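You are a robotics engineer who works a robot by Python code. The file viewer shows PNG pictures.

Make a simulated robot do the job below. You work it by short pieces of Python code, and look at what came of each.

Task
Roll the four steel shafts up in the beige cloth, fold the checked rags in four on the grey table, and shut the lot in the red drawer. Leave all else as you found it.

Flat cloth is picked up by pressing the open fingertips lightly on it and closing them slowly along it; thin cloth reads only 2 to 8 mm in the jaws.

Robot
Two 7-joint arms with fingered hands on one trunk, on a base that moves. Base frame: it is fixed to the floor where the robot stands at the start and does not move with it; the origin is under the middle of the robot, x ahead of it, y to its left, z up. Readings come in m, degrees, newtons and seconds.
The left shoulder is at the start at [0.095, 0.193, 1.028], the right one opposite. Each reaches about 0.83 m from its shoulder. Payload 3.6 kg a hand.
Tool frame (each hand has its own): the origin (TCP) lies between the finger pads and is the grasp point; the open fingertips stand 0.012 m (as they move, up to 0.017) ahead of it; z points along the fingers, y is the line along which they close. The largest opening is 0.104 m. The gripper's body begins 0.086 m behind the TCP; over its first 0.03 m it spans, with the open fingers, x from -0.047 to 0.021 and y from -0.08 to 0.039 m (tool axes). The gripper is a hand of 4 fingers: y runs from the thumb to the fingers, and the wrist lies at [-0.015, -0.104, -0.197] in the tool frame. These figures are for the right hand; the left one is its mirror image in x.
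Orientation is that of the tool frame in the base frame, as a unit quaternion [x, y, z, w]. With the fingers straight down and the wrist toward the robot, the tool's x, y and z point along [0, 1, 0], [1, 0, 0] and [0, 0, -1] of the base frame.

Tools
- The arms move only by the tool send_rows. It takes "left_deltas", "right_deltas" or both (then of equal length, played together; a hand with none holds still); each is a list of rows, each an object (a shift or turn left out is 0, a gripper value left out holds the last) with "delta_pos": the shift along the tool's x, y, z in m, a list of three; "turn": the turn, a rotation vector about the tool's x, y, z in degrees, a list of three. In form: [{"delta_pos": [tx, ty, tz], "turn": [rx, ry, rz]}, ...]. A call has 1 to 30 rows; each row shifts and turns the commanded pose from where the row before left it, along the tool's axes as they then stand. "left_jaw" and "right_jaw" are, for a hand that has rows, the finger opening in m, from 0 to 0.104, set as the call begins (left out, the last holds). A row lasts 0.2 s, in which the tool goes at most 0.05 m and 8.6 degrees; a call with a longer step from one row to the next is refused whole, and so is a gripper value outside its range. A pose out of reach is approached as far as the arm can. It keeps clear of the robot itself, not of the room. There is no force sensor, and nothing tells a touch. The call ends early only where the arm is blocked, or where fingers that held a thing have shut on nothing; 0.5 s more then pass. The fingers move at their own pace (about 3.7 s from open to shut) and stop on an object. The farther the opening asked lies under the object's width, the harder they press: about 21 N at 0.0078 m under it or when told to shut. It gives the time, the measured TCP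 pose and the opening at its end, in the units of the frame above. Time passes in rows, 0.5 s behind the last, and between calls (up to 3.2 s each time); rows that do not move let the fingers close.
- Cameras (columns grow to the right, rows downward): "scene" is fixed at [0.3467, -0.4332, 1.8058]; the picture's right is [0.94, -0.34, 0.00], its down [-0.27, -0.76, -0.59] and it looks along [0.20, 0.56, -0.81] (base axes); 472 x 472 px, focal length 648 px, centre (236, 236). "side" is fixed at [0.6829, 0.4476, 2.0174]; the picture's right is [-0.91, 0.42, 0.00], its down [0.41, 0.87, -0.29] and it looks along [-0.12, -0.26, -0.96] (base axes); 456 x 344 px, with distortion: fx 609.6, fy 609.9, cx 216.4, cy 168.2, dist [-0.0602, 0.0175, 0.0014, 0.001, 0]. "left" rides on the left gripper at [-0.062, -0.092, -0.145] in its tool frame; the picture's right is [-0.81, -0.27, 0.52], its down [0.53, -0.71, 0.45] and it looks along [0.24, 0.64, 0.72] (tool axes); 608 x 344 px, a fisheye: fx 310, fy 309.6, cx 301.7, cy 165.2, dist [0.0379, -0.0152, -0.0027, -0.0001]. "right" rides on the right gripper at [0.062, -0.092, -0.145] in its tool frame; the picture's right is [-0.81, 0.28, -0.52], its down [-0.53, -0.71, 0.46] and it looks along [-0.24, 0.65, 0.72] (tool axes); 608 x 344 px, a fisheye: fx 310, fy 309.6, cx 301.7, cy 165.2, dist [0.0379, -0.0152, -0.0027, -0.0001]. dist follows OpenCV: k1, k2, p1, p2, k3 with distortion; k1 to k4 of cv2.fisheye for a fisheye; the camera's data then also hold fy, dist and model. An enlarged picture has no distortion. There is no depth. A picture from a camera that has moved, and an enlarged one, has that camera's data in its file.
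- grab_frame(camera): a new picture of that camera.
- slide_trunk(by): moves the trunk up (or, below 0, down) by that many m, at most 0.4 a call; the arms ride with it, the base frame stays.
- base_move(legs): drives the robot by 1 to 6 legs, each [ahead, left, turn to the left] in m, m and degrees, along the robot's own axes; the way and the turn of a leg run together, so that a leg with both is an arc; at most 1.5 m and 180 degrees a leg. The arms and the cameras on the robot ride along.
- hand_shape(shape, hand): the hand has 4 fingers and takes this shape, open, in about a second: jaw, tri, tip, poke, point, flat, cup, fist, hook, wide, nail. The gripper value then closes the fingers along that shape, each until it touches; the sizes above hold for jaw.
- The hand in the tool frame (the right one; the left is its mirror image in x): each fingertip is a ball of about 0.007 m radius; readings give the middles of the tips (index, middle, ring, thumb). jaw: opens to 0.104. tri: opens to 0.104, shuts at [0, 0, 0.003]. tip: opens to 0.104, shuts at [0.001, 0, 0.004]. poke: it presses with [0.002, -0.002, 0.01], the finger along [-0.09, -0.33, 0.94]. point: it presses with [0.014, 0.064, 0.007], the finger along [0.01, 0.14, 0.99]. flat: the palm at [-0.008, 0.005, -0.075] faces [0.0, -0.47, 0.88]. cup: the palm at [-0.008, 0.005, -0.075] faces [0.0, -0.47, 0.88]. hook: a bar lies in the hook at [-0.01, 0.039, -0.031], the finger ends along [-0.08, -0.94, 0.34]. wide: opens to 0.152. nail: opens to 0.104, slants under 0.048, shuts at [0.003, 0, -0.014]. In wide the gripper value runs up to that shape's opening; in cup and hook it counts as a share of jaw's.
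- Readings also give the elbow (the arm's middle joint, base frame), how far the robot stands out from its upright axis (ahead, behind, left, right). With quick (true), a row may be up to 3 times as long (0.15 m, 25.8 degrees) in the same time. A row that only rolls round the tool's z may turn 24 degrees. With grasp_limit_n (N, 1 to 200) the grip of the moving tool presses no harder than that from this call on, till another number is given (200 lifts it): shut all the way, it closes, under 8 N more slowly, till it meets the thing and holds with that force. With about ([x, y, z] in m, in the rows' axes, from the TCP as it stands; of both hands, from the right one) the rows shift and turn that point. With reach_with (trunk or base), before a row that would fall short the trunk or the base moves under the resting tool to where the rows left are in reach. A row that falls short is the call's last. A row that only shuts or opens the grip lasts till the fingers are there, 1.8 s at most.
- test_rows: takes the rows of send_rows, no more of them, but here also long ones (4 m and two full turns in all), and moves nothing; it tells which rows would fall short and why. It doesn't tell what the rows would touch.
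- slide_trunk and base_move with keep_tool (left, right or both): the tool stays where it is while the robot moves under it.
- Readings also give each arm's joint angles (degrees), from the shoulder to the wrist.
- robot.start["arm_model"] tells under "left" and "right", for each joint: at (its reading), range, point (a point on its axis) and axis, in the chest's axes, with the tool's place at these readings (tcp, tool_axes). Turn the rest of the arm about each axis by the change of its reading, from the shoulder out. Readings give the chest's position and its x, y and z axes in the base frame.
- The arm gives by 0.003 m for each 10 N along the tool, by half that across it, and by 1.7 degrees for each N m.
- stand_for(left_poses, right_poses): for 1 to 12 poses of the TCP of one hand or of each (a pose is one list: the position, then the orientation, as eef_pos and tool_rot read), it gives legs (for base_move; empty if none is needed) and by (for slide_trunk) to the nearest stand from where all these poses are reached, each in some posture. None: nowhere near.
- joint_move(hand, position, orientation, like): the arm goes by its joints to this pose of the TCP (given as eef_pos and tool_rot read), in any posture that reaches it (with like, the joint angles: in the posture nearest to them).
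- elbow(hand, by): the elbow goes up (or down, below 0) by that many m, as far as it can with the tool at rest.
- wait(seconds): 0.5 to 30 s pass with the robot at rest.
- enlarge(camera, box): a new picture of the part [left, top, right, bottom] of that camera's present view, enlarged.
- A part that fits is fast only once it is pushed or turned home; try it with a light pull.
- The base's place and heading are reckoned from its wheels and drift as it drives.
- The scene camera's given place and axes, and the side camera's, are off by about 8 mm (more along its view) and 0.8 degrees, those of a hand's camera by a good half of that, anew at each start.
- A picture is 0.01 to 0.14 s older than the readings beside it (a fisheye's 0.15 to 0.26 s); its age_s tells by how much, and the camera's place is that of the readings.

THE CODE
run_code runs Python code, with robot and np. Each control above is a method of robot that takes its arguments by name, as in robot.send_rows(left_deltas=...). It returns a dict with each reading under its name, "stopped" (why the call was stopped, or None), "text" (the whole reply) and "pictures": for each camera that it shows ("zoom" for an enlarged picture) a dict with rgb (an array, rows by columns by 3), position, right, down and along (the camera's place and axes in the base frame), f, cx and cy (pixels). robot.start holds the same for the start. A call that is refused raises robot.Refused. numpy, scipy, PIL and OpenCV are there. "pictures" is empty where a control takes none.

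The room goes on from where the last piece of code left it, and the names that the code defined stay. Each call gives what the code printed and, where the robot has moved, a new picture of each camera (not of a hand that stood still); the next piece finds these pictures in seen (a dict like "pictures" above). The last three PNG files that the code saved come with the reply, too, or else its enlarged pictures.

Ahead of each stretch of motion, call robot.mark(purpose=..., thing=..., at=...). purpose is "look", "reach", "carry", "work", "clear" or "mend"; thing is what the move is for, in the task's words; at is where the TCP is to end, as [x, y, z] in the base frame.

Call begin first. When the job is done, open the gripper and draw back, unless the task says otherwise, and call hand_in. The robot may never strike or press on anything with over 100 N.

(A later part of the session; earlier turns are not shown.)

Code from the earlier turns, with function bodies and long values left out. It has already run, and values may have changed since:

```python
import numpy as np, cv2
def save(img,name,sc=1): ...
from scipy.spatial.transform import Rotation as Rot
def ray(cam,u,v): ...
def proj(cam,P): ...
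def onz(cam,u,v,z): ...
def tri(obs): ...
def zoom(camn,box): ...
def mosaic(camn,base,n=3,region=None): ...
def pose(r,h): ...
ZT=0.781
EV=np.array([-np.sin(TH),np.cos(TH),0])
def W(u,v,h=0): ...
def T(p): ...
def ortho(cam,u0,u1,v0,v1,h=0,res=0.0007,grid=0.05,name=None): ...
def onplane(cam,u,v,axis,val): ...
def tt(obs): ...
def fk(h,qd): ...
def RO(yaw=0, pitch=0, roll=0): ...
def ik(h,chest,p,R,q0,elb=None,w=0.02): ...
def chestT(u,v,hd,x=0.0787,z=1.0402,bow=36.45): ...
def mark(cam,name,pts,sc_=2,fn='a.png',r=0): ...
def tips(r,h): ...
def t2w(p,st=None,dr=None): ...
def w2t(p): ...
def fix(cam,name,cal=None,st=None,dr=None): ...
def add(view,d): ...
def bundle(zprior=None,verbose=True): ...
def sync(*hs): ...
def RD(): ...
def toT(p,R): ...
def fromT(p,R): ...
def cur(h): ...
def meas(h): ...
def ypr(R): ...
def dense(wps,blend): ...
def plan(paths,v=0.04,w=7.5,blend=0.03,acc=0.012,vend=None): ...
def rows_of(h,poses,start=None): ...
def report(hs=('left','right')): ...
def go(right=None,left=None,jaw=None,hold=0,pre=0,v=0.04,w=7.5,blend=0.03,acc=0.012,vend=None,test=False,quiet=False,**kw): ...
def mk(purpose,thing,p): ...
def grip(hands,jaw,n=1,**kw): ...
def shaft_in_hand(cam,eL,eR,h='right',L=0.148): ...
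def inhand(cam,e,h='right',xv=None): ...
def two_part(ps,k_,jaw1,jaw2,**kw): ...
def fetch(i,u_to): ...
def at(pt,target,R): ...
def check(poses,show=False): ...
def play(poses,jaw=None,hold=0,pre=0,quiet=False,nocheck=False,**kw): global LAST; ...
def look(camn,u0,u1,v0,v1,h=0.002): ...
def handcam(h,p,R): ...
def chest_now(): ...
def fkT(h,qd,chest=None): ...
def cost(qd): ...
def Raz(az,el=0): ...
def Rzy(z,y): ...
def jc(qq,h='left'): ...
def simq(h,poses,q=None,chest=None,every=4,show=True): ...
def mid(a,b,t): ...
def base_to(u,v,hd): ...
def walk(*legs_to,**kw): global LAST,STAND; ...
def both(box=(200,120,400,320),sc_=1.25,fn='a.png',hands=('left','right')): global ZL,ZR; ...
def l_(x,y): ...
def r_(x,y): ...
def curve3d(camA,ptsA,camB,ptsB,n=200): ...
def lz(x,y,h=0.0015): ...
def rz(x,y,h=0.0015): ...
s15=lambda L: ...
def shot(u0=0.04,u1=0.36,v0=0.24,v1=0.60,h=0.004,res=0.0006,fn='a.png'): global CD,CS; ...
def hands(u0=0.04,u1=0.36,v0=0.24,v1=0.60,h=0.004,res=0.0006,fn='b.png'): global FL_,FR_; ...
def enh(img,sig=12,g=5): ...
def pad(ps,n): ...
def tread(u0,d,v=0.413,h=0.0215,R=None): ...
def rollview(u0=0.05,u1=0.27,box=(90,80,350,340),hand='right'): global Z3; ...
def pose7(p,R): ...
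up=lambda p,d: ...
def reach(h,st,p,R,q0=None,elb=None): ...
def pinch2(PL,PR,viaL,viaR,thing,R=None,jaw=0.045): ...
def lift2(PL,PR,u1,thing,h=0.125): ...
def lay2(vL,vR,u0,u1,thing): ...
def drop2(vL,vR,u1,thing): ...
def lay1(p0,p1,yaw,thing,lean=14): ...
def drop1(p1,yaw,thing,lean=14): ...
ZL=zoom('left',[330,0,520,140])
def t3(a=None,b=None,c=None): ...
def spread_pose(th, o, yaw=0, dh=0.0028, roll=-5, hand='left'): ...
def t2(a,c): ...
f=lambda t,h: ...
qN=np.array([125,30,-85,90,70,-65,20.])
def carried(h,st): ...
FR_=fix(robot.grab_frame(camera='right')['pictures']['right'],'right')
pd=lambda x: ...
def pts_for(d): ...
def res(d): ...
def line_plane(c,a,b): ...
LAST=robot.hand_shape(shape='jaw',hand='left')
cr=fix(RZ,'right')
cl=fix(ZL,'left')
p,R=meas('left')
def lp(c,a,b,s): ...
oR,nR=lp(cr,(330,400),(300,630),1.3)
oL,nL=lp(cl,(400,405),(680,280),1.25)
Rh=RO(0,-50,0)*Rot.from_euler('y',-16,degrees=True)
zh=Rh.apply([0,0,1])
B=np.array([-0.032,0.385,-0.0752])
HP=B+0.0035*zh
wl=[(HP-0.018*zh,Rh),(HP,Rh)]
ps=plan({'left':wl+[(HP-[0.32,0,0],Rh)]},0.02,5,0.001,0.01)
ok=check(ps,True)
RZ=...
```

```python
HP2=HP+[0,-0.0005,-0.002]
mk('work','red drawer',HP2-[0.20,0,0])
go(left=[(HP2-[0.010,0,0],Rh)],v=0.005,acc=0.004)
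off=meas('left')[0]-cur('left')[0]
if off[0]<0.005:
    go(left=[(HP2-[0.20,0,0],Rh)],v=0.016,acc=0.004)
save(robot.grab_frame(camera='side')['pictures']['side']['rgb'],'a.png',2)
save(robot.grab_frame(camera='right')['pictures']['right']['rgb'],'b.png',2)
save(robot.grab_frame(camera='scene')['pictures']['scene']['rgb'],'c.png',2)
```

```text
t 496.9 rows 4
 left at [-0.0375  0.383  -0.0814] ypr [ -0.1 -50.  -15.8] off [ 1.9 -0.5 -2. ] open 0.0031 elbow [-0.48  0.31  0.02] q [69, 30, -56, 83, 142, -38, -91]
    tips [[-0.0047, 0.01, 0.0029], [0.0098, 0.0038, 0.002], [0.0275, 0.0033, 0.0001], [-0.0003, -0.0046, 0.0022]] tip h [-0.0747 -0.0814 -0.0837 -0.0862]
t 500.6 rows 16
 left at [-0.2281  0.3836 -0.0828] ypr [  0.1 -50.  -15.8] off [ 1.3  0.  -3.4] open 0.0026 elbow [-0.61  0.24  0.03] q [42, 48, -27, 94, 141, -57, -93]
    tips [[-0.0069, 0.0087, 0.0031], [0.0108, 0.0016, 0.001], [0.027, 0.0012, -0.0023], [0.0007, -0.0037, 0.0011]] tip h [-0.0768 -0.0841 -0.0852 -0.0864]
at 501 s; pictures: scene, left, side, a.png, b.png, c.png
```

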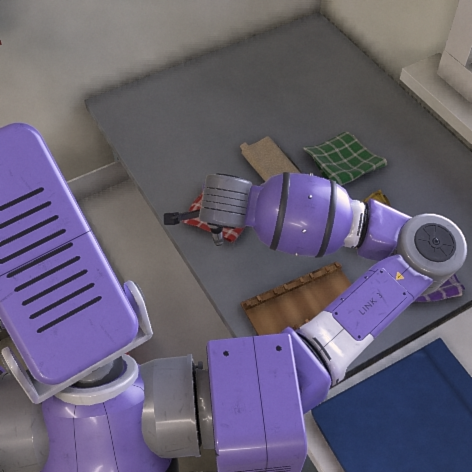

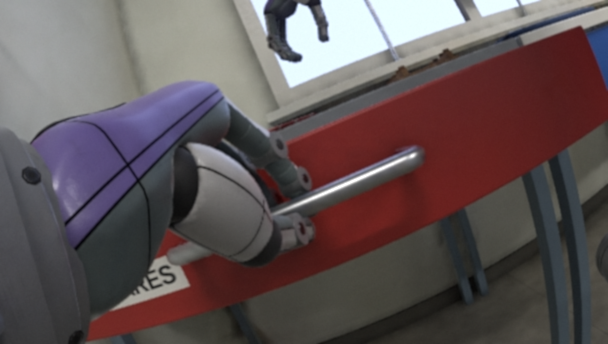

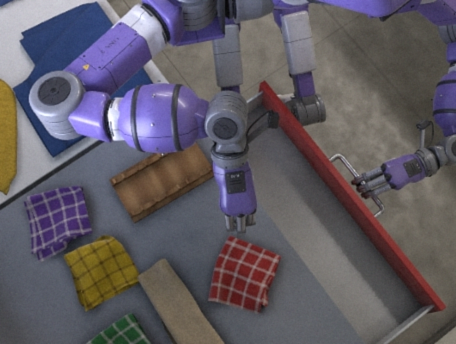

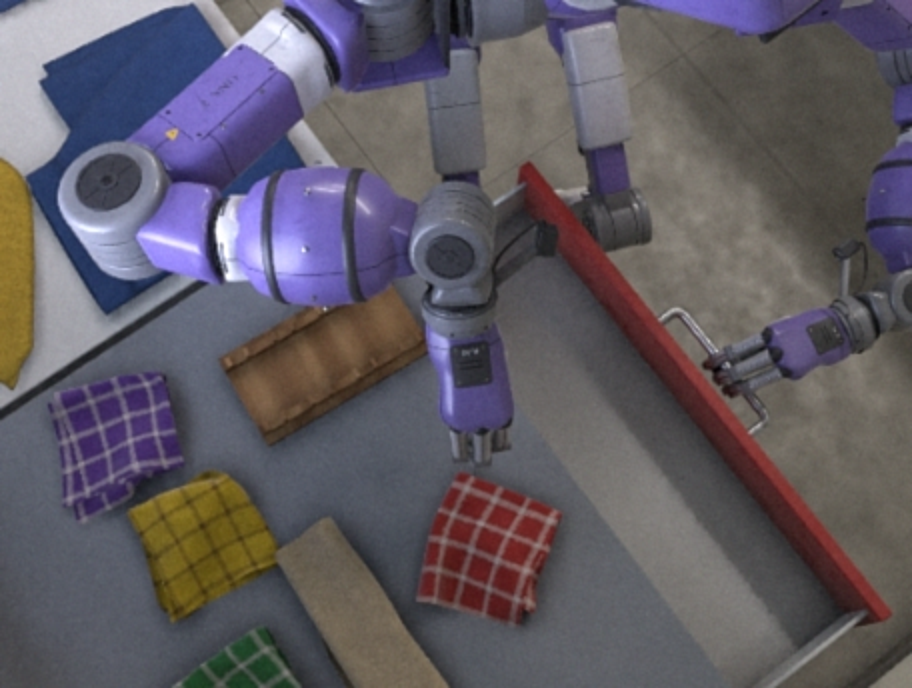

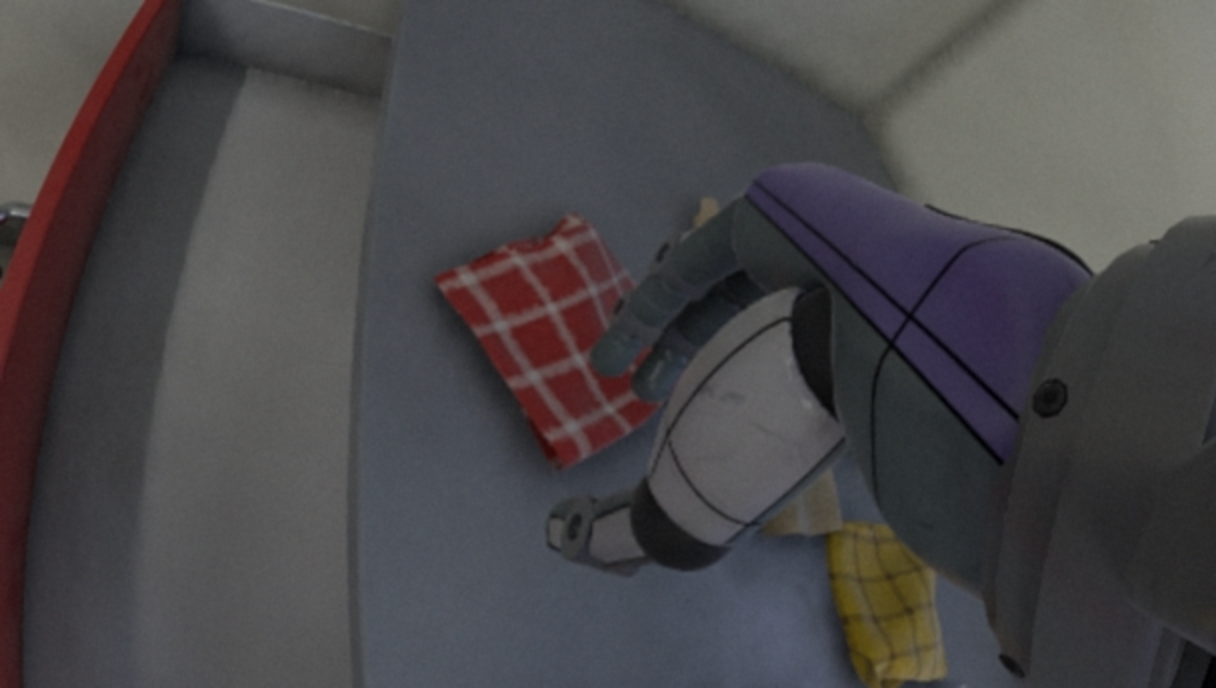

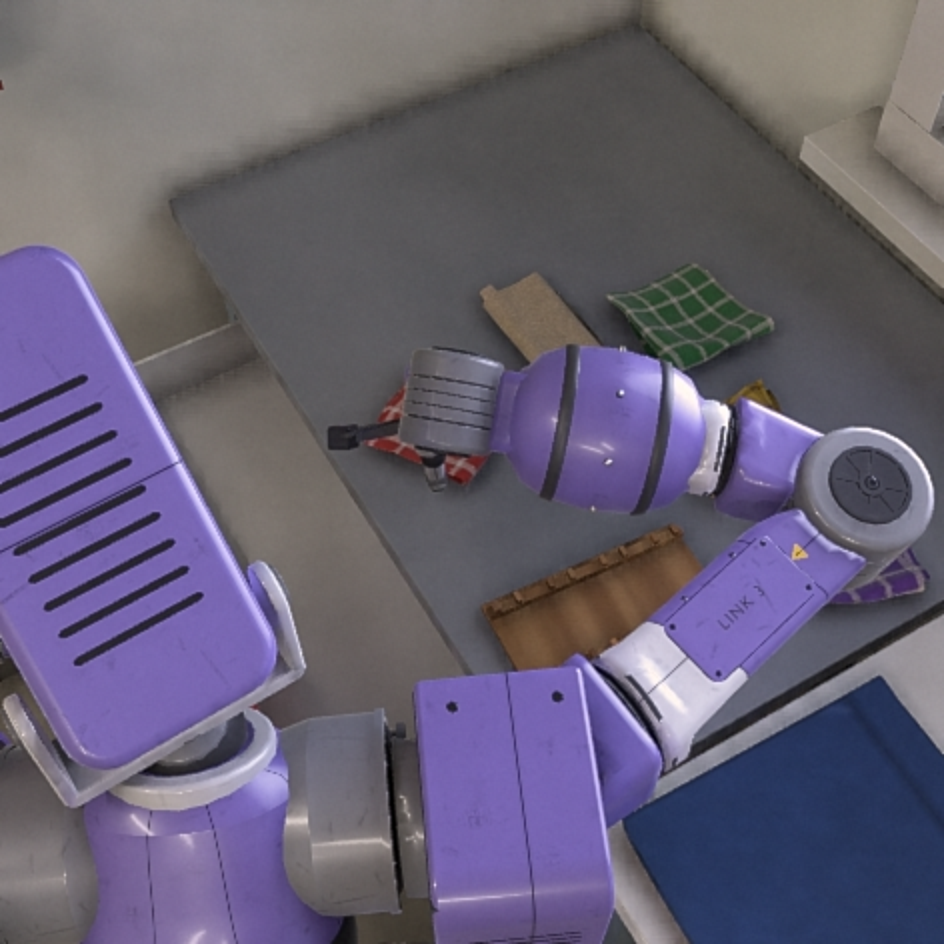

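```python
HP2=HP2+[0,0,-0.001]
mk('work','red drawer',HP2-[0.31,0,0])
for D in (0.24,0.275,0.31):
    go(left=[(HP2-[D,0,0],Rh)],v=0.008,acc=0.006,grasp_limit_n=14)
    off=meas('left')[0]-cur('left')[0]
    if off[0]>0.0035 or LAST['left_opening']>0.008: print('resistance'); break
save(robot.grab_frame(camera='side')['pictures']['side']['rgb'],'a.png',2)
save(robot.grab_frame(camera='right')['pictures']['right']['rgb'],'b.png',2)
```

```text
t 502.5 rows 7
 left at [-0.2681  0.3834 -0.0825] ypr [ -0.1 -50.1 -15.7] off [ 1.3 -0.1 -2.1] open 0.0013 elbow [-0.63  0.23  0.04] q [36, 50, -20, 94, 142, -62, -94]
    tips [[-0.0067, 0.0089, 0.0042], [0.0102, 0.0024, 0.0024], [0.0265, 0.0013, -0.0009], [0.0001, -0.0041, 0.0023]] tip h [-0.0771 -0.0839 -0.0855 -0.0871]
t 504.1 rows 6
 left at [-0.2983  0.3835 -0.0828] ypr [ -0.  -49.9 -15.9] off [ 6.1  0.  -2.4] open 0.0003 elbow [-0.64  0.21  0.04] q [31, 50, -13, 93, 142, -68, -94]
    tips [[-0.0068, 0.0096, 0.0032], [0.0114, 0.0034, 0.0033], [0.0268, 0.0028, -0.0014], [0.0001, -0.0041, 0.0023]] tip h [-0.0762 -0.0843 -0.0845 -0.0874]
resistance
at 504 s; pictures: scene, left, side, a.png, b.png
```

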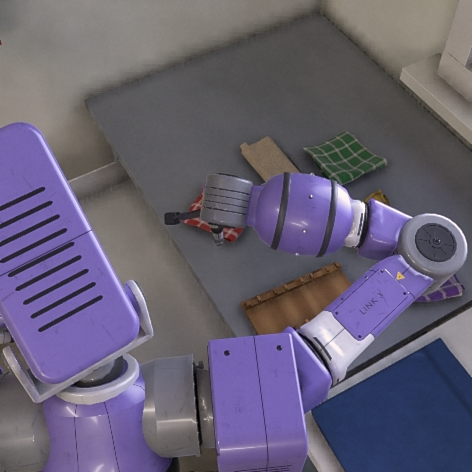

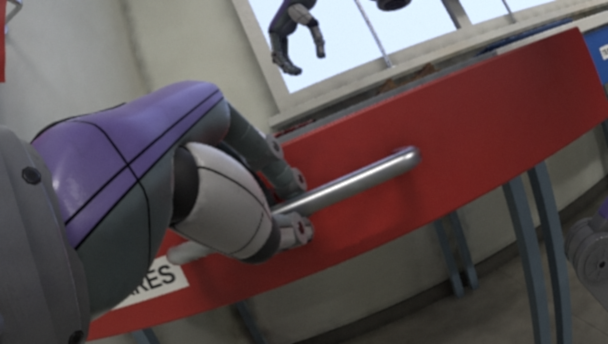

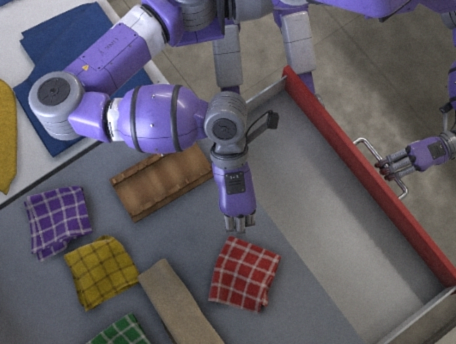

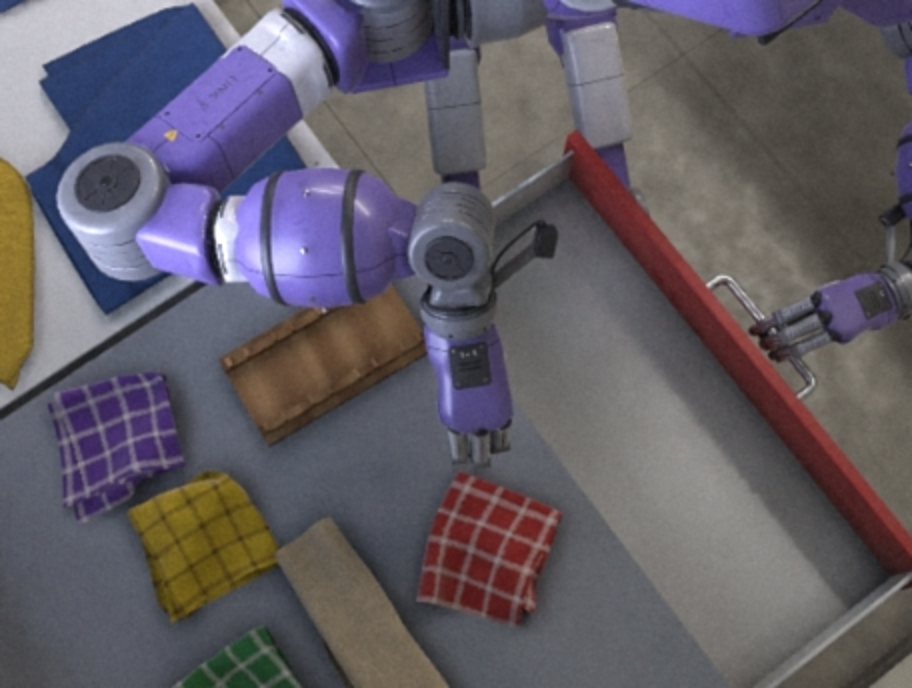

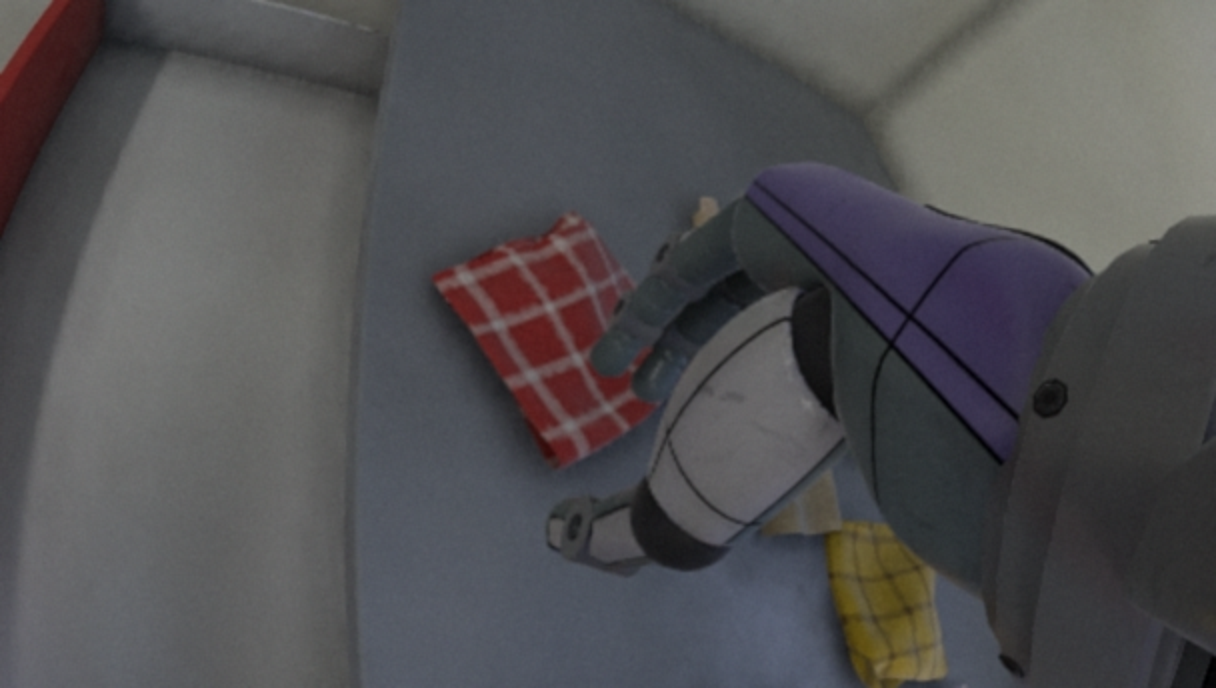

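```python
p,R=meas('left')
go(left=[(p+[0.002,0,0.001],Rh)],v=0.005,acc=0.005)
RZ=zoom('right',[10,0,210,120]); SZ=fix(zoom('side',[230,50,456,344]),'side'); CZ=fix(zoom('scene',[50,130,170,250]),'scene')
save(enh(RZ['rgb'],30,2),'a.png',1.5); save(enh(SZ['rgb'],30,2),'b.png',2.5); save(enh(CZ['rgb'],30,2),'c.png',1.5)
```

```text
t 504.9 rows 3
 left at [-0.297   0.3834 -0.0829] ypr [ -0.1 -50.  -15.8] off [-0.7 -0.1 -1.1] open 0.0005 elbow [-0.64  0.21  0.04] q [31, 50, -13, 93, 142, -67, -94]
    tips [[-0.007, 0.0089, 0.0041], [0.011, 0.0029, 0.0022], [0.028, 0.0012, -0.001], [0.0001, -0.0041, 0.0023]] tip h [-0.0774 -0.084  -0.0863 -0.0875]
at 505 s; pictures: scene, side, a.png, b.png, c.png
```

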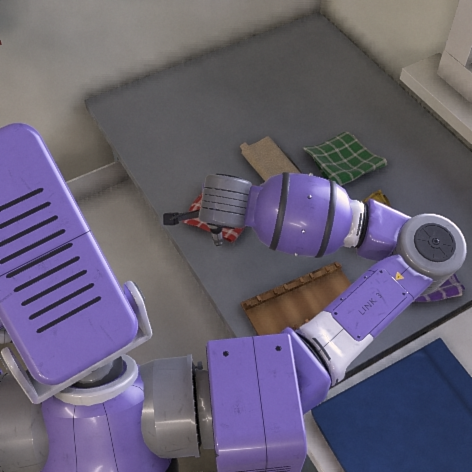

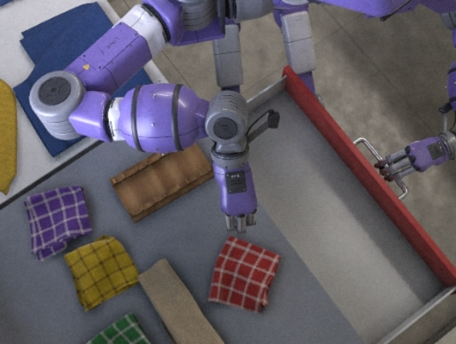

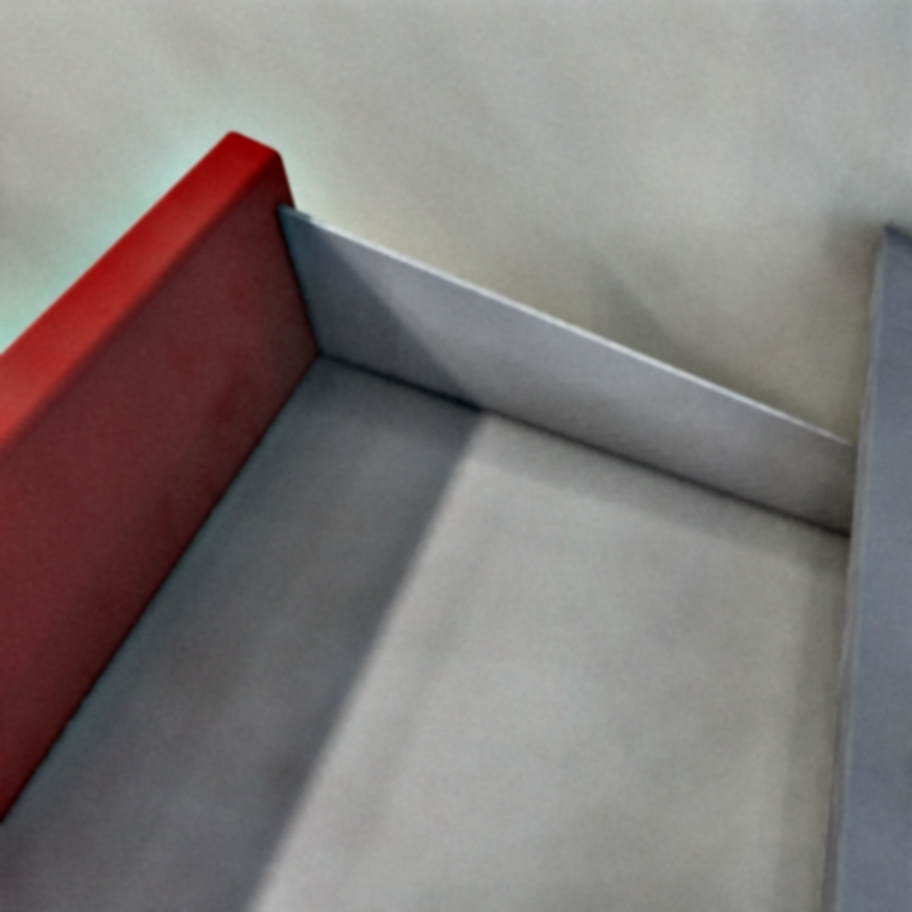

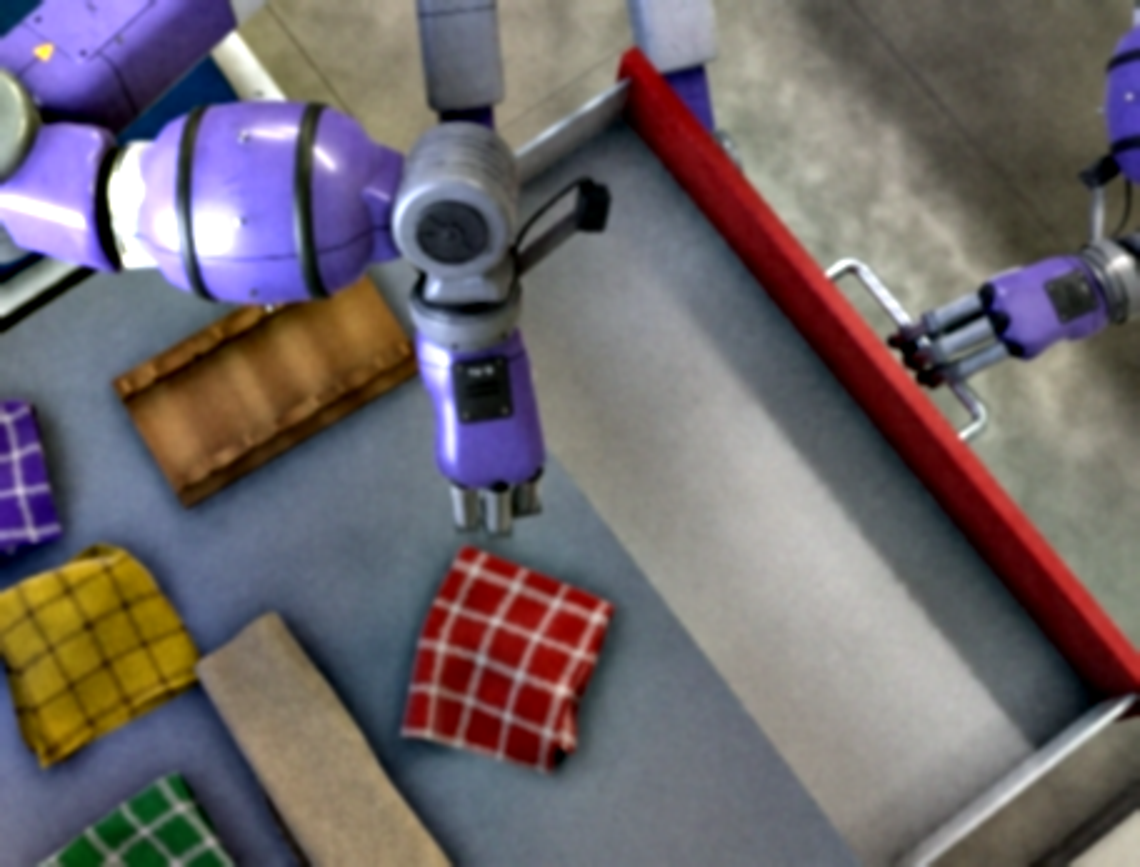

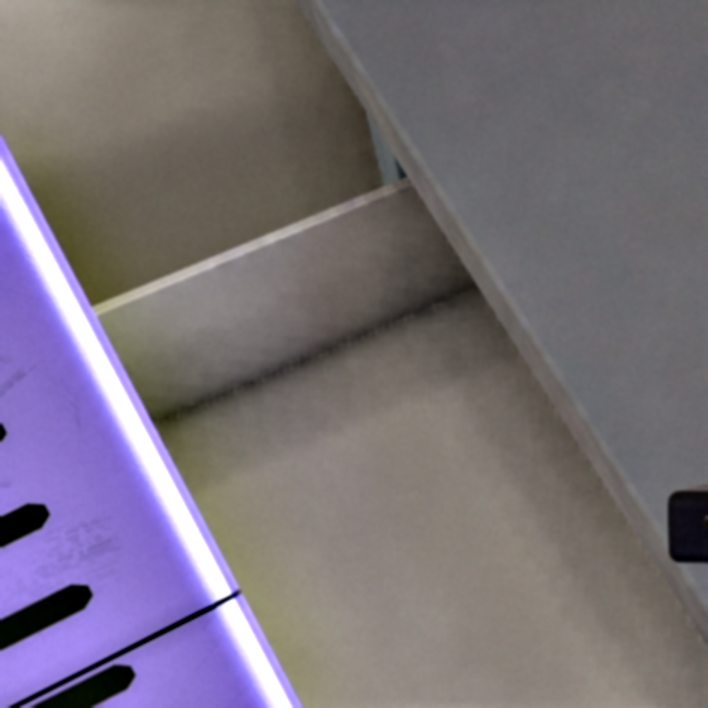

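```python
cr=fix(RZ,'right')
print('far wall top at front',tt([(cr,280/1.5,205/1.5),(SZ,1135/2.5,697/2.5)]))
print('panel inner top far corner on u planes',[np.round(onplane(cr,278/1.5,155/1.5,2,h),4) for h in (-0.030,-0.035)])
print('panel outer top far corner',[np.round(onplane(cr,232/1.5,131/1.5,2,h),4) for h in (-0.030,-0.035)])
for v in (0.67,0.68,0.69):
    print(v,'wall top',np.round(onplane(cr,280/1.5,205/1.5,1,v),4),np.round(onplane(cr,850/1.5,446/1.5,1,v),4),'floor',np.round(onplane(cr,320/1.5,355/1.5,1,v),4),np.round(onplane(cr,848/1.5,535/1.5,1,v),4),'scene floor',np.round(onplane(CZ,165/1.5,420/1.5,1,v),4),np.round(onplane(CZ,470/1.5,287/1.5,1,v),4),'scene top',np.round(onplane(CZ,100/1.5,314/1.5,1,v),4))
for h in (-0.045,-0.05): print(h,'side far wall top',np.round(onplane(SZ,1125/2.5,700/2.5,2,h),4),np.round(onplane(SZ,905/2.5,862/2.5,2,h),4),'near wall top',np.round(onplane(SZ,625/2.5,85/2.5,2,h),4),np.round(onplane(SZ,520/2.5,155/2.5,2,h),4))
for h in (-0.115,-0.122): print(h,'side floor front',np.round(onplane(SZ,622/2.5,118/2.5,2,h),4),np.round(onplane(SZ,1098/2.5,700/2.5,2,h),4),'right cam',np.round(onplane(cr,320/1.5,355/1.5,2,h),4),np.round(onplane(cr,3/1.5,818/1.5,2,h),4))
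print('table edge',np.round(onplane(cr,872/1.5,440/1.5,2,0),4),np.round(onplane(cr,848/1.5,900/1.5,2,0),4))
```

```text
far wall top at front (array([-0.243 ,  0.6768, -0.0443]), [0.0011, 0.0011])
panel inner top far corner on u planes [array([-0.245 ,  0.6887, -0.03  ]), array([-0.2483,  0.6964, -0.035 ])]
panel outer top far corner [array([-0.259 ,  0.6912, -0.03  ]), array([-0.2626,  0.699 , -0.035 ])]
0.67 wall top [-0.241   0.67   -0.0394] [-0.0063  0.67   -0.0424] floor [-0.2427  0.67   -0.1099] [ 0.0076  0.67   -0.1069] scene floor [-0.1163  0.67   -0.1076] [ 0.0112  0.67   -0.1044] scene top [-0.1264  0.67   -0.0398]
0.68 wall top [-0.2454  0.68   -0.0463] [-0.0052  0.68   -0.0494] floor [-0.2472  0.68   -0.1185] [ 0.009   0.68   -0.1155] scene floor [-0.115   0.68   -0.1191] [ 0.0138  0.68   -0.1159] scene top [-0.1252  0.68   -0.0506]
0.69 wall top [-0.2498  0.69   -0.0533] [-0.0041  0.69   -0.0564] floor [-0.2516  0.69   -0.1271] [ 0.0105  0.69   -0.124 ] scene floor [-0.1137  0.69   -0.1305] [ 0.0164  0.69   -0.1273] scene top [-0.124   0.69   -0.0613]
-0.045 side far wall top [-0.2349  0.6746 -0.045 ] [-0.0373  0.6707 -0.045 ] near wall top [-0.2327  0.0885 -0.045 ] [-0.1301  0.089  -0.045 ]
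-0.05 side far wall top [-0.2368  0.6753 -0.05  ] [-0.0383  0.6714 -0.05  ] near wall top [-0.2345  0.0868 -0.05  ] [-0.1315  0.0873 -0.05  ]
-0.115 side floor front [-0.2381  0.0883 -0.115 ] [-0.244   0.6724 -0.115 ] right cam [-0.2454  0.676  -0.115 ] [-0.2458  0.4076 -0.115 ]
-0.122 side floor front [-0.2406  0.0862 -0.122 ] [-0.2465  0.6733 -0.122 ] right cam [-0.249   0.6841 -0.122 ] [-0.2494  0.4107 -0.122 ]
table edge [-0.0025  0.6218  0.    ] [-0.      0.3582  0.    ]
at 505 s; pictures: none, as the robot has not moved
```

```python
ch=chest_now(); print(ch[0])
def ikr(p,R,q0=qN,elb=0.24,h='right'):
    q,e,pts=ik(h,ch,np.array(p,float),R,q0,elb=elb); return q,e,pts
TASK={'green':((0.401,0.362,0.01),RO(78)),'greenHover':((0.39,0.35,0.075),RO(78)),'greenUp':((0.36,0.36,0.14),RO(80)),'yellow':((0.345,0.192,0.01),RO(85)),'purple':((0.348,0.056,0.01),RO(67)),'red':((0.133,0.382,0.01),RO(120)),
 'roll':((0.266,0.412,0.012),RO(0)),'farF0':((-0.18,0.66,0.03),RO(90)),'farF1':((-0.18,0.52,-0.095),RO(90,-10)),'farB0':((-0.07,0.66,0.03),RO(90)),'farB1':((-0.055,0.52,-0.095),RO(90,-10,-8)),
 'nearF1':((-0.18,0.355,-0.095),RO(90,-10)),'nearB1':((-0.055,0.355,-0.095),RO(90,-10,-8)),'roll0':((-0.105,0.31,0.05),RO(35)),'roll1':((-0.145,0.225,-0.105),RO(35)),'roll1b':((-0.135,0.215,-0.105),RO(42,8))}
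for k,(p,R) in TASK.items():
    q,e,pts=ikr(p,R,elb=0.24 if p[2]>-0.05 else 0.19)
    print(f'  {k:10s}',np.round(q).astype(int).tolist(),'err',round(e,3),'elbow',np.round(pts[3],2),'wrist',np.round(pts[5],2))
qh=ikr(*TASK['greenHover'])[0]; q0=np.array(LAST['right_joint angles'])
for t in np.linspace(0,1,9):
    pp,RR,pts=fkT('right',q0+(qh-q0)*t,ch); print(np.round(pp,2),'wrist',np.round(pts[5],2),'elbow',np.round(pts[3],2))
```

```text
[-0.2699  0.0135  0.2605]
  green      [125, 55, -98, 47, 112, -49, -28] err 0.0 elbow [0.21 0.03 0.24] wrist [0.39 0.26 0.21]
  greenHover [121, 60, -75, 56, 93, -62, -19] err 0.0 elbow [0.22 0.01 0.24] wrist [0.38 0.24 0.27]
  greenUp    [119, 57, -56, 61, 81, -76, -14] err 0.0 elbow [0.22 0.02 0.24] wrist [0.36 0.25 0.34]
  yellow     [147, 92, -117, 91, 105, -49, -26] err 0.0 elbow [ 0.21 -0.16  0.24] wrist [0.35 0.09 0.21]
  purple     [129, 115, -99, 105, 96, -48, -14] err 0.0 elbow [ 0.14 -0.27  0.24] wrist [ 0.32 -0.05  0.21]
  red        [124, 59, -95, 93, 104, -49, -27] err 0.0 elbow [0.22 0.01 0.24] wrist [0.2  0.3  0.21]
  roll       [125, 40, -95, 74, 54, -91, 101] err 0.0 elbow [0.18 0.11 0.24] wrist [0.16 0.4  0.21]
  farF0      [124, -23, -90, 18, 76, -51, 21] err 0.008 elbow [-0.11  0.26  0.24] wrist [-0.16  0.55  0.22]
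  farF1      [117, 7, -110, 88, 30, -54, 86] err 0.0 elbow [0.05 0.22 0.19] wrist [-0.17  0.38  0.08]
  farB0      [123, -16, -76, 11, 73, -52, 3] err 0.004 elbow [-0.07  0.26  0.24] wrist [-0.06  0.55  0.23]
  farB1      [117, 21, -108, 90, 28, -52, 74] err 0.0 elbow [0.11 0.18 0.19] wrist [-0.07  0.38  0.08]
  nearF1     [118, 18, -119, 126, 15, -77, 105] err 0.0 elbow [0.1  0.19 0.19] wrist [-0.17  0.22  0.08]
  nearB1     [116, 39, -116, 128, 12, -70, 87] err 0.0 elbow [0.18 0.11 0.19] wrist [-0.07  0.22  0.08]
  roll0      [130, 19, -93, 131, 67, -115, 138] err 0.0 elbow [0.1  0.2  0.27] wrist [-0.18  0.24  0.25]
  roll1      [118, 5, -122, 134, 52, -109, 166] err 0.0 elbow [0.04 0.23 0.19] wrist [-0.22  0.15  0.09]
  roll1b     [118, 16, -120, 139, 47, -102, 153] err 0.0 elbow [0.09 0.2  0.19] wrist [-0.18  0.15  0.1 ]
[0.05 0.3  0.11] wrist [0.01 0.2  0.31] elbow [0.22 0.   0.27]
[-0.03  0.32  0.12] wrist [0.05 0.23 0.31] elbow [0.22 0.   0.26]
[-0.07  0.36  0.21] wrist [0.09 0.26 0.31] elbow [0.22 0.01 0.26]
[-0.02  0.43  0.31] wrist [0.14 0.28 0.31] elbow [0.22 0.01 0.26]
[0.12 0.49 0.37] wrist [0.19 0.29 0.31] elbow [0.22 0.01 0.25]
[0.29 0.5  0.35] wrist [0.24 0.29 0.3 ] elbow [0.22 0.01 0.25]
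[0.41 0.46 0.25] wrist [0.29 0.28 0.3 ] elbow [0.22 0.01 0.25]
[0.44 0.4  0.14] wrist [0.34 0.27 0.29] elbow [0.22 0.01 0.24]
[0.39 0.35 0.08] wrist [0.38 0.24 0.27] elbow [0.22 0.01 0.24]
at 505 s; pictures: none, as the robot has not moved
```

```python
GH=np.array([0.392,0.352,0.08]); Rg=RO(78)
pw,Rw=fromT(GH,Rg); qh=ikr(GH,Rg,elb=0.26)[0]; print(np.round(qh))
mk('reach','green checked rag',GH)
try:
    LAST=robot.joint_move(hand='right',position=[float(a) for a in pw],orientation=[float(a) for a in Rw.as_quat()],like=[float(a) for a in qh])
    print(LAST['text'][-700:]); sync('right'); report()
except robot.Refused as e:
    print('refused',e)
```

```text
[130.  60. -90.  55. 102. -58. -20.]
int angles: [31.4, 49.9, -13.4, 92.7, 141.5, -67.4, -93.7]
left_elbow: [-0.128, 0.019, 0.822]
right_eef_pos: [0.8759, 0.3225, 0.8605]
right_tool_rot: [0.023, 1.0, 0.0, 0.0]
right_opening: 0.0445
right_shape: jaw
right_fingertips: [[0.0064, 0.0291, 0.004], [-0.0105, 0.0295, 0.0041], [-0.0269, 0.0309, 0.0], [0.0005, -0.0292, 0.0031]]
right_joint angles: [126.5, 59.5, -83.8, 54.8, 98.4, -60.1, -20.1]
right_elbow: [0.761, -0.043, 1.0339]
trunk travel left (down, up): [-0.257, 0.279]
robot x, y, heading: [0.2551, -0.1942, 74.9]
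stands out: [0.73, 0.29, 0.5, 0.57]
chest position: [0.2776, -0.1179, 1.0418]
chest axes: [[0.2105, 0.7769, -0.5934], [-0.9652, 0.2615, -0.0001], [0.1551, 0.5728, 0.8049]]
 left at [-0.2958  0.3829 -0.0835] ypr [ -0.  -50.1 -15.8] off [ 0.5 -0.6 -1.7] open 0.0016 elbow [-0.64  0.21  0.04] q [31, 50, -13, 93, 142, -67, -94]
    tips [[-0.0054, 0.0081, 0.0025], [0.011, 0.0029, 0.0022], [0.0281, 0.0012, 0.0], [0.0015, -0.0035, 0.0007]] tip h [-0.0779 -0.0846 -0.0875 -0.0869]
 right at [0.3918 0.352  0.0795] ypr [78.1  0.   0. ] off [0. 0. 0.] open 0.0445 elbow [ 0.23 -0.    0.25] q [126, 60, -84, 55, 98, -60, -20]
    tips [[0.0064, 0.0291, 0.004], [-0.0105, 0.0295, 0.0041], [-0.0269, 0.0309, 0.0], [0.0005, -0.0292, 0.0031]] tip h [0.0755 0.0754 0.0795 0.0764]
at 510 s; pictures: scene, right, side
```

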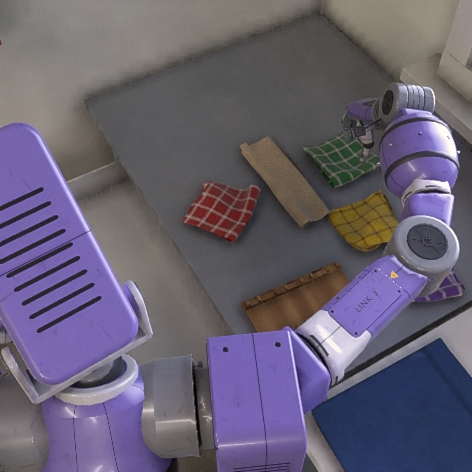

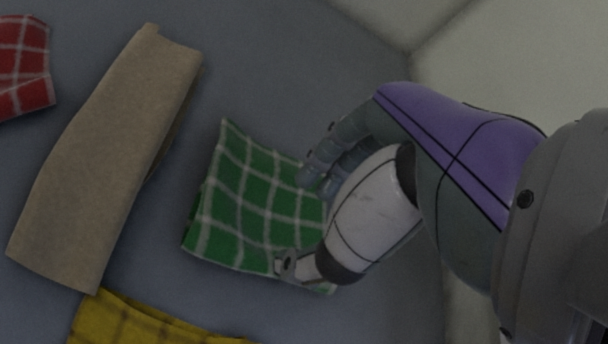

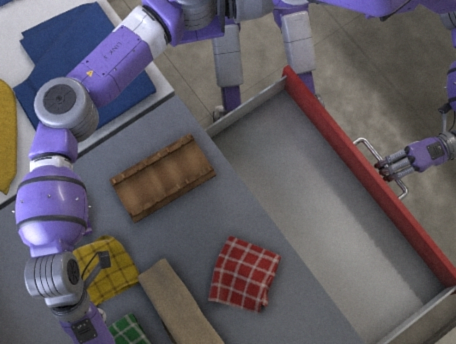

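```python
def rview(u0,u1,v0,v1,h=0.006,res=0.0004,fn='a.png',cams=('right','scene')):
    global FR_
    ims=[]
    for c in cams:
        if c=='right': FR_=fix(robot.grab_frame(camera='right')['pictures']['right'],'right'); ims.append(ortho(FR_,u0,u1,v0,v1,h,res,grid=0.02))
        else: ims.append(ortho(look(c,u0,u1,v0,v1,h),u0,u1,v0,v1,h,res,grid=0.02))
    save(np.hstack(ims),fn)
rview(0.21,0.50,0.26,0.55,0.008)
```

```text
at 510 s; pictures: a.png
```

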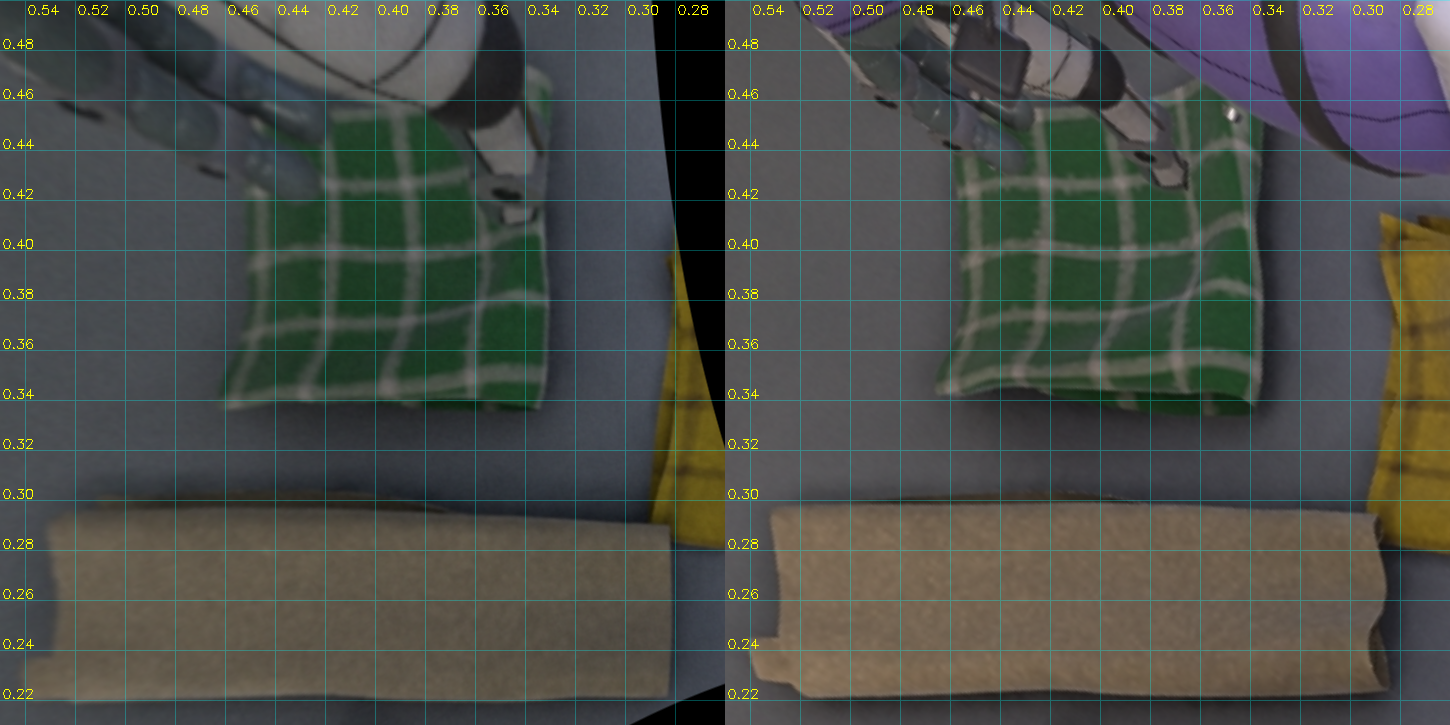

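```python
GP=np.array([0.401,0.357,0.0105]); Rg=RO(82)
mk('reach','green checked rag',GP)
LAST=robot.hand_shape(shape='tip',hand='right')
go(right=[(up(GP,0.035),Rg),(GP,Rg)],jaw=0.028,v=0.0062,acc=0.004,vend=0.002,blend=0.01)
grip(['right'],0.0,n=2,grasp_limit_n=20)
both(box=(140,60,400,320),hands=('right',),fn='b.png')
Z1=look('scene',0.33,0.47,0.30,0.47,0.012); save(enh(Z1['rgb'],30,2.0),'a.png',1.4)
```

```text
t 514.4 rows 14
 right at [0.4012 0.3574 0.0129] ypr [81.9  0.   0. ] off [0.2 0.4 2.4] open 0.0281 elbow [0.22 0.02 0.22] q [117, 55, -80, 45, 104, -56, -33]
    tips [[0.0001, 0.0204, 0.0045], [-0.009, -0.0043, -0.0465], [-0.025, -0.0074, -0.0556], [-0.0001, -0.0219, 0.0025]] tip h [0.0084 0.0594 0.0685 0.0104]
t 516.7 rows 2
 right at [0.4012 0.3584 0.0141] ypr [81.9 -0.2 -0. ] off [0.2 1.4 3.6] open 0.0 elbow [0.22 0.02 0.22] q [117, 55, -80, 45, 104, -56, -33]
    tips [[0.0011, 0.0054, 0.0043], [-0.0088, -0.0038, -0.0539], [-0.0249, -0.0067, -0.0622], [0.0005, -0.0088, 0.004]] tip h [0.0098 0.068  0.0763 0.0101]
at 517 s; pictures: scene, right, side, b.png, a.png
```

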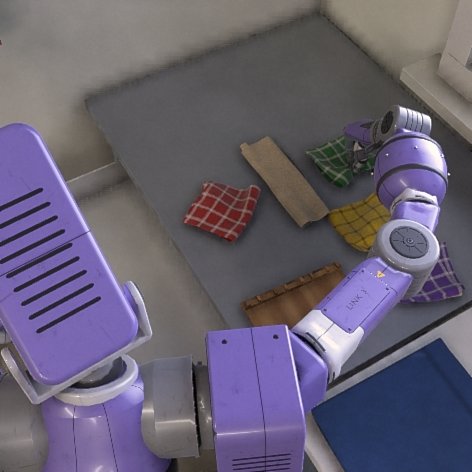

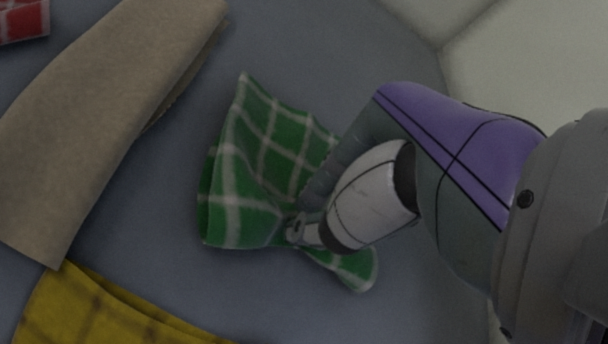

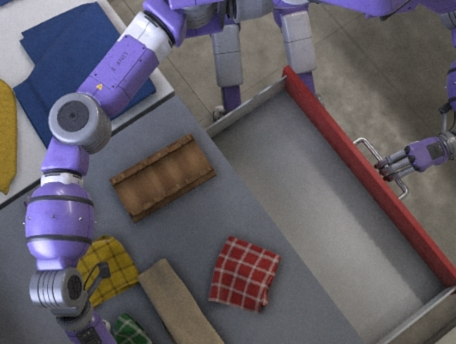

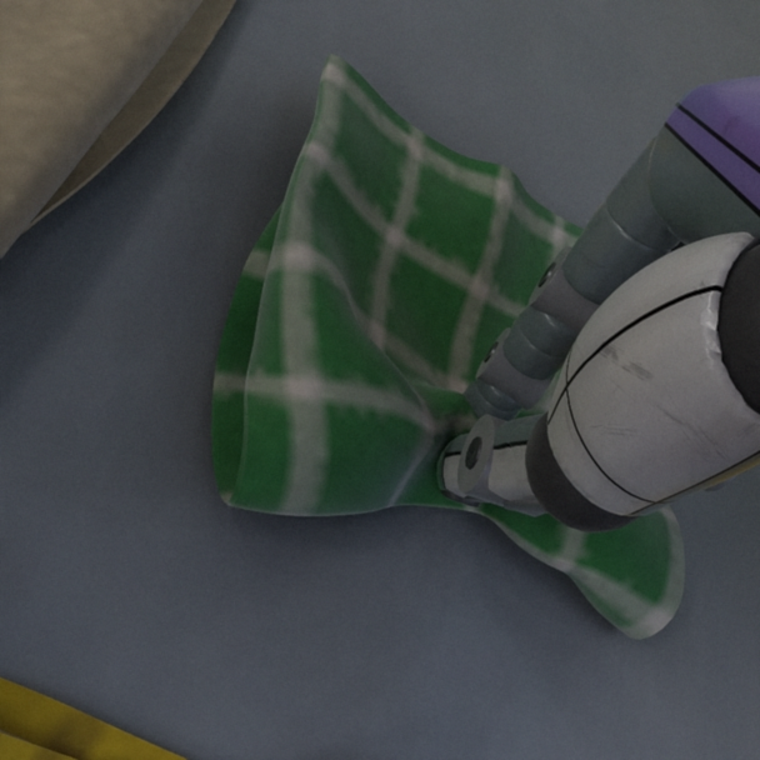

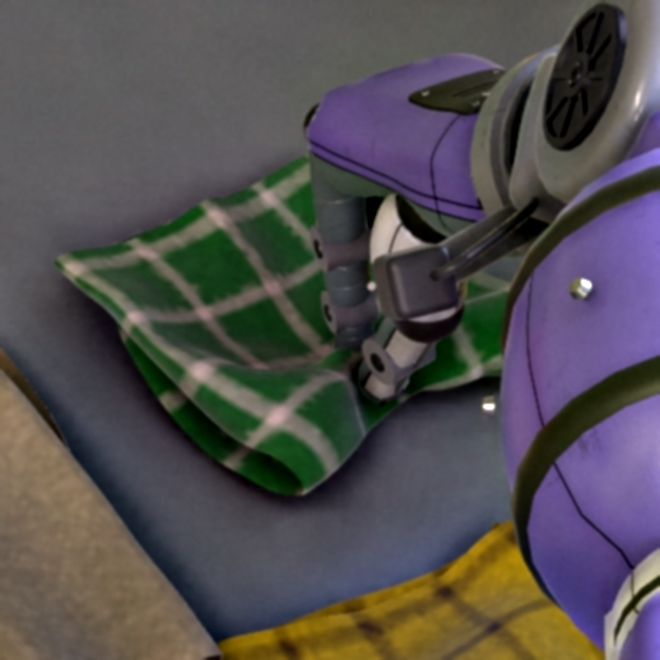

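```python
mk('carry','green checked rag',(0.375,0.365,0.14))
go(right=[(up(GP,0.05),Rg),((0.392,0.36,0.105),Rg),((0.365,0.368,0.14),RO(83))],v=0.018,acc=0.005,blend=0.025)
both(box=(140,60,424,344),hands=('right',),fn='b.png')
Z1=look('scene',0.28,0.47,0.28,0.47,0.07); save(enh(Z1['rgb'],30,2.0),'a.png',1.4)
```

```text
t 519.4 rows 12
 right at [0.3649 0.3682 0.1407] ypr [83.   0.1 -0.2] off [-0.1  0.2  0.7] open 0.0 elbow [0.22 0.01 0.28] q [133, 57, -82, 55, 97, -68, -20]
    tips [[0.0011, 0.0054, 0.0043], [-0.0094, -0.0015, -0.0587], [-0.0242, -0.0042, -0.0661], [0.0005, -0.0088, 0.004]] tip h [0.1364 0.1994 0.2069 0.1367]
at 520 s; pictures: scene, right, side, b.png, a.png
```

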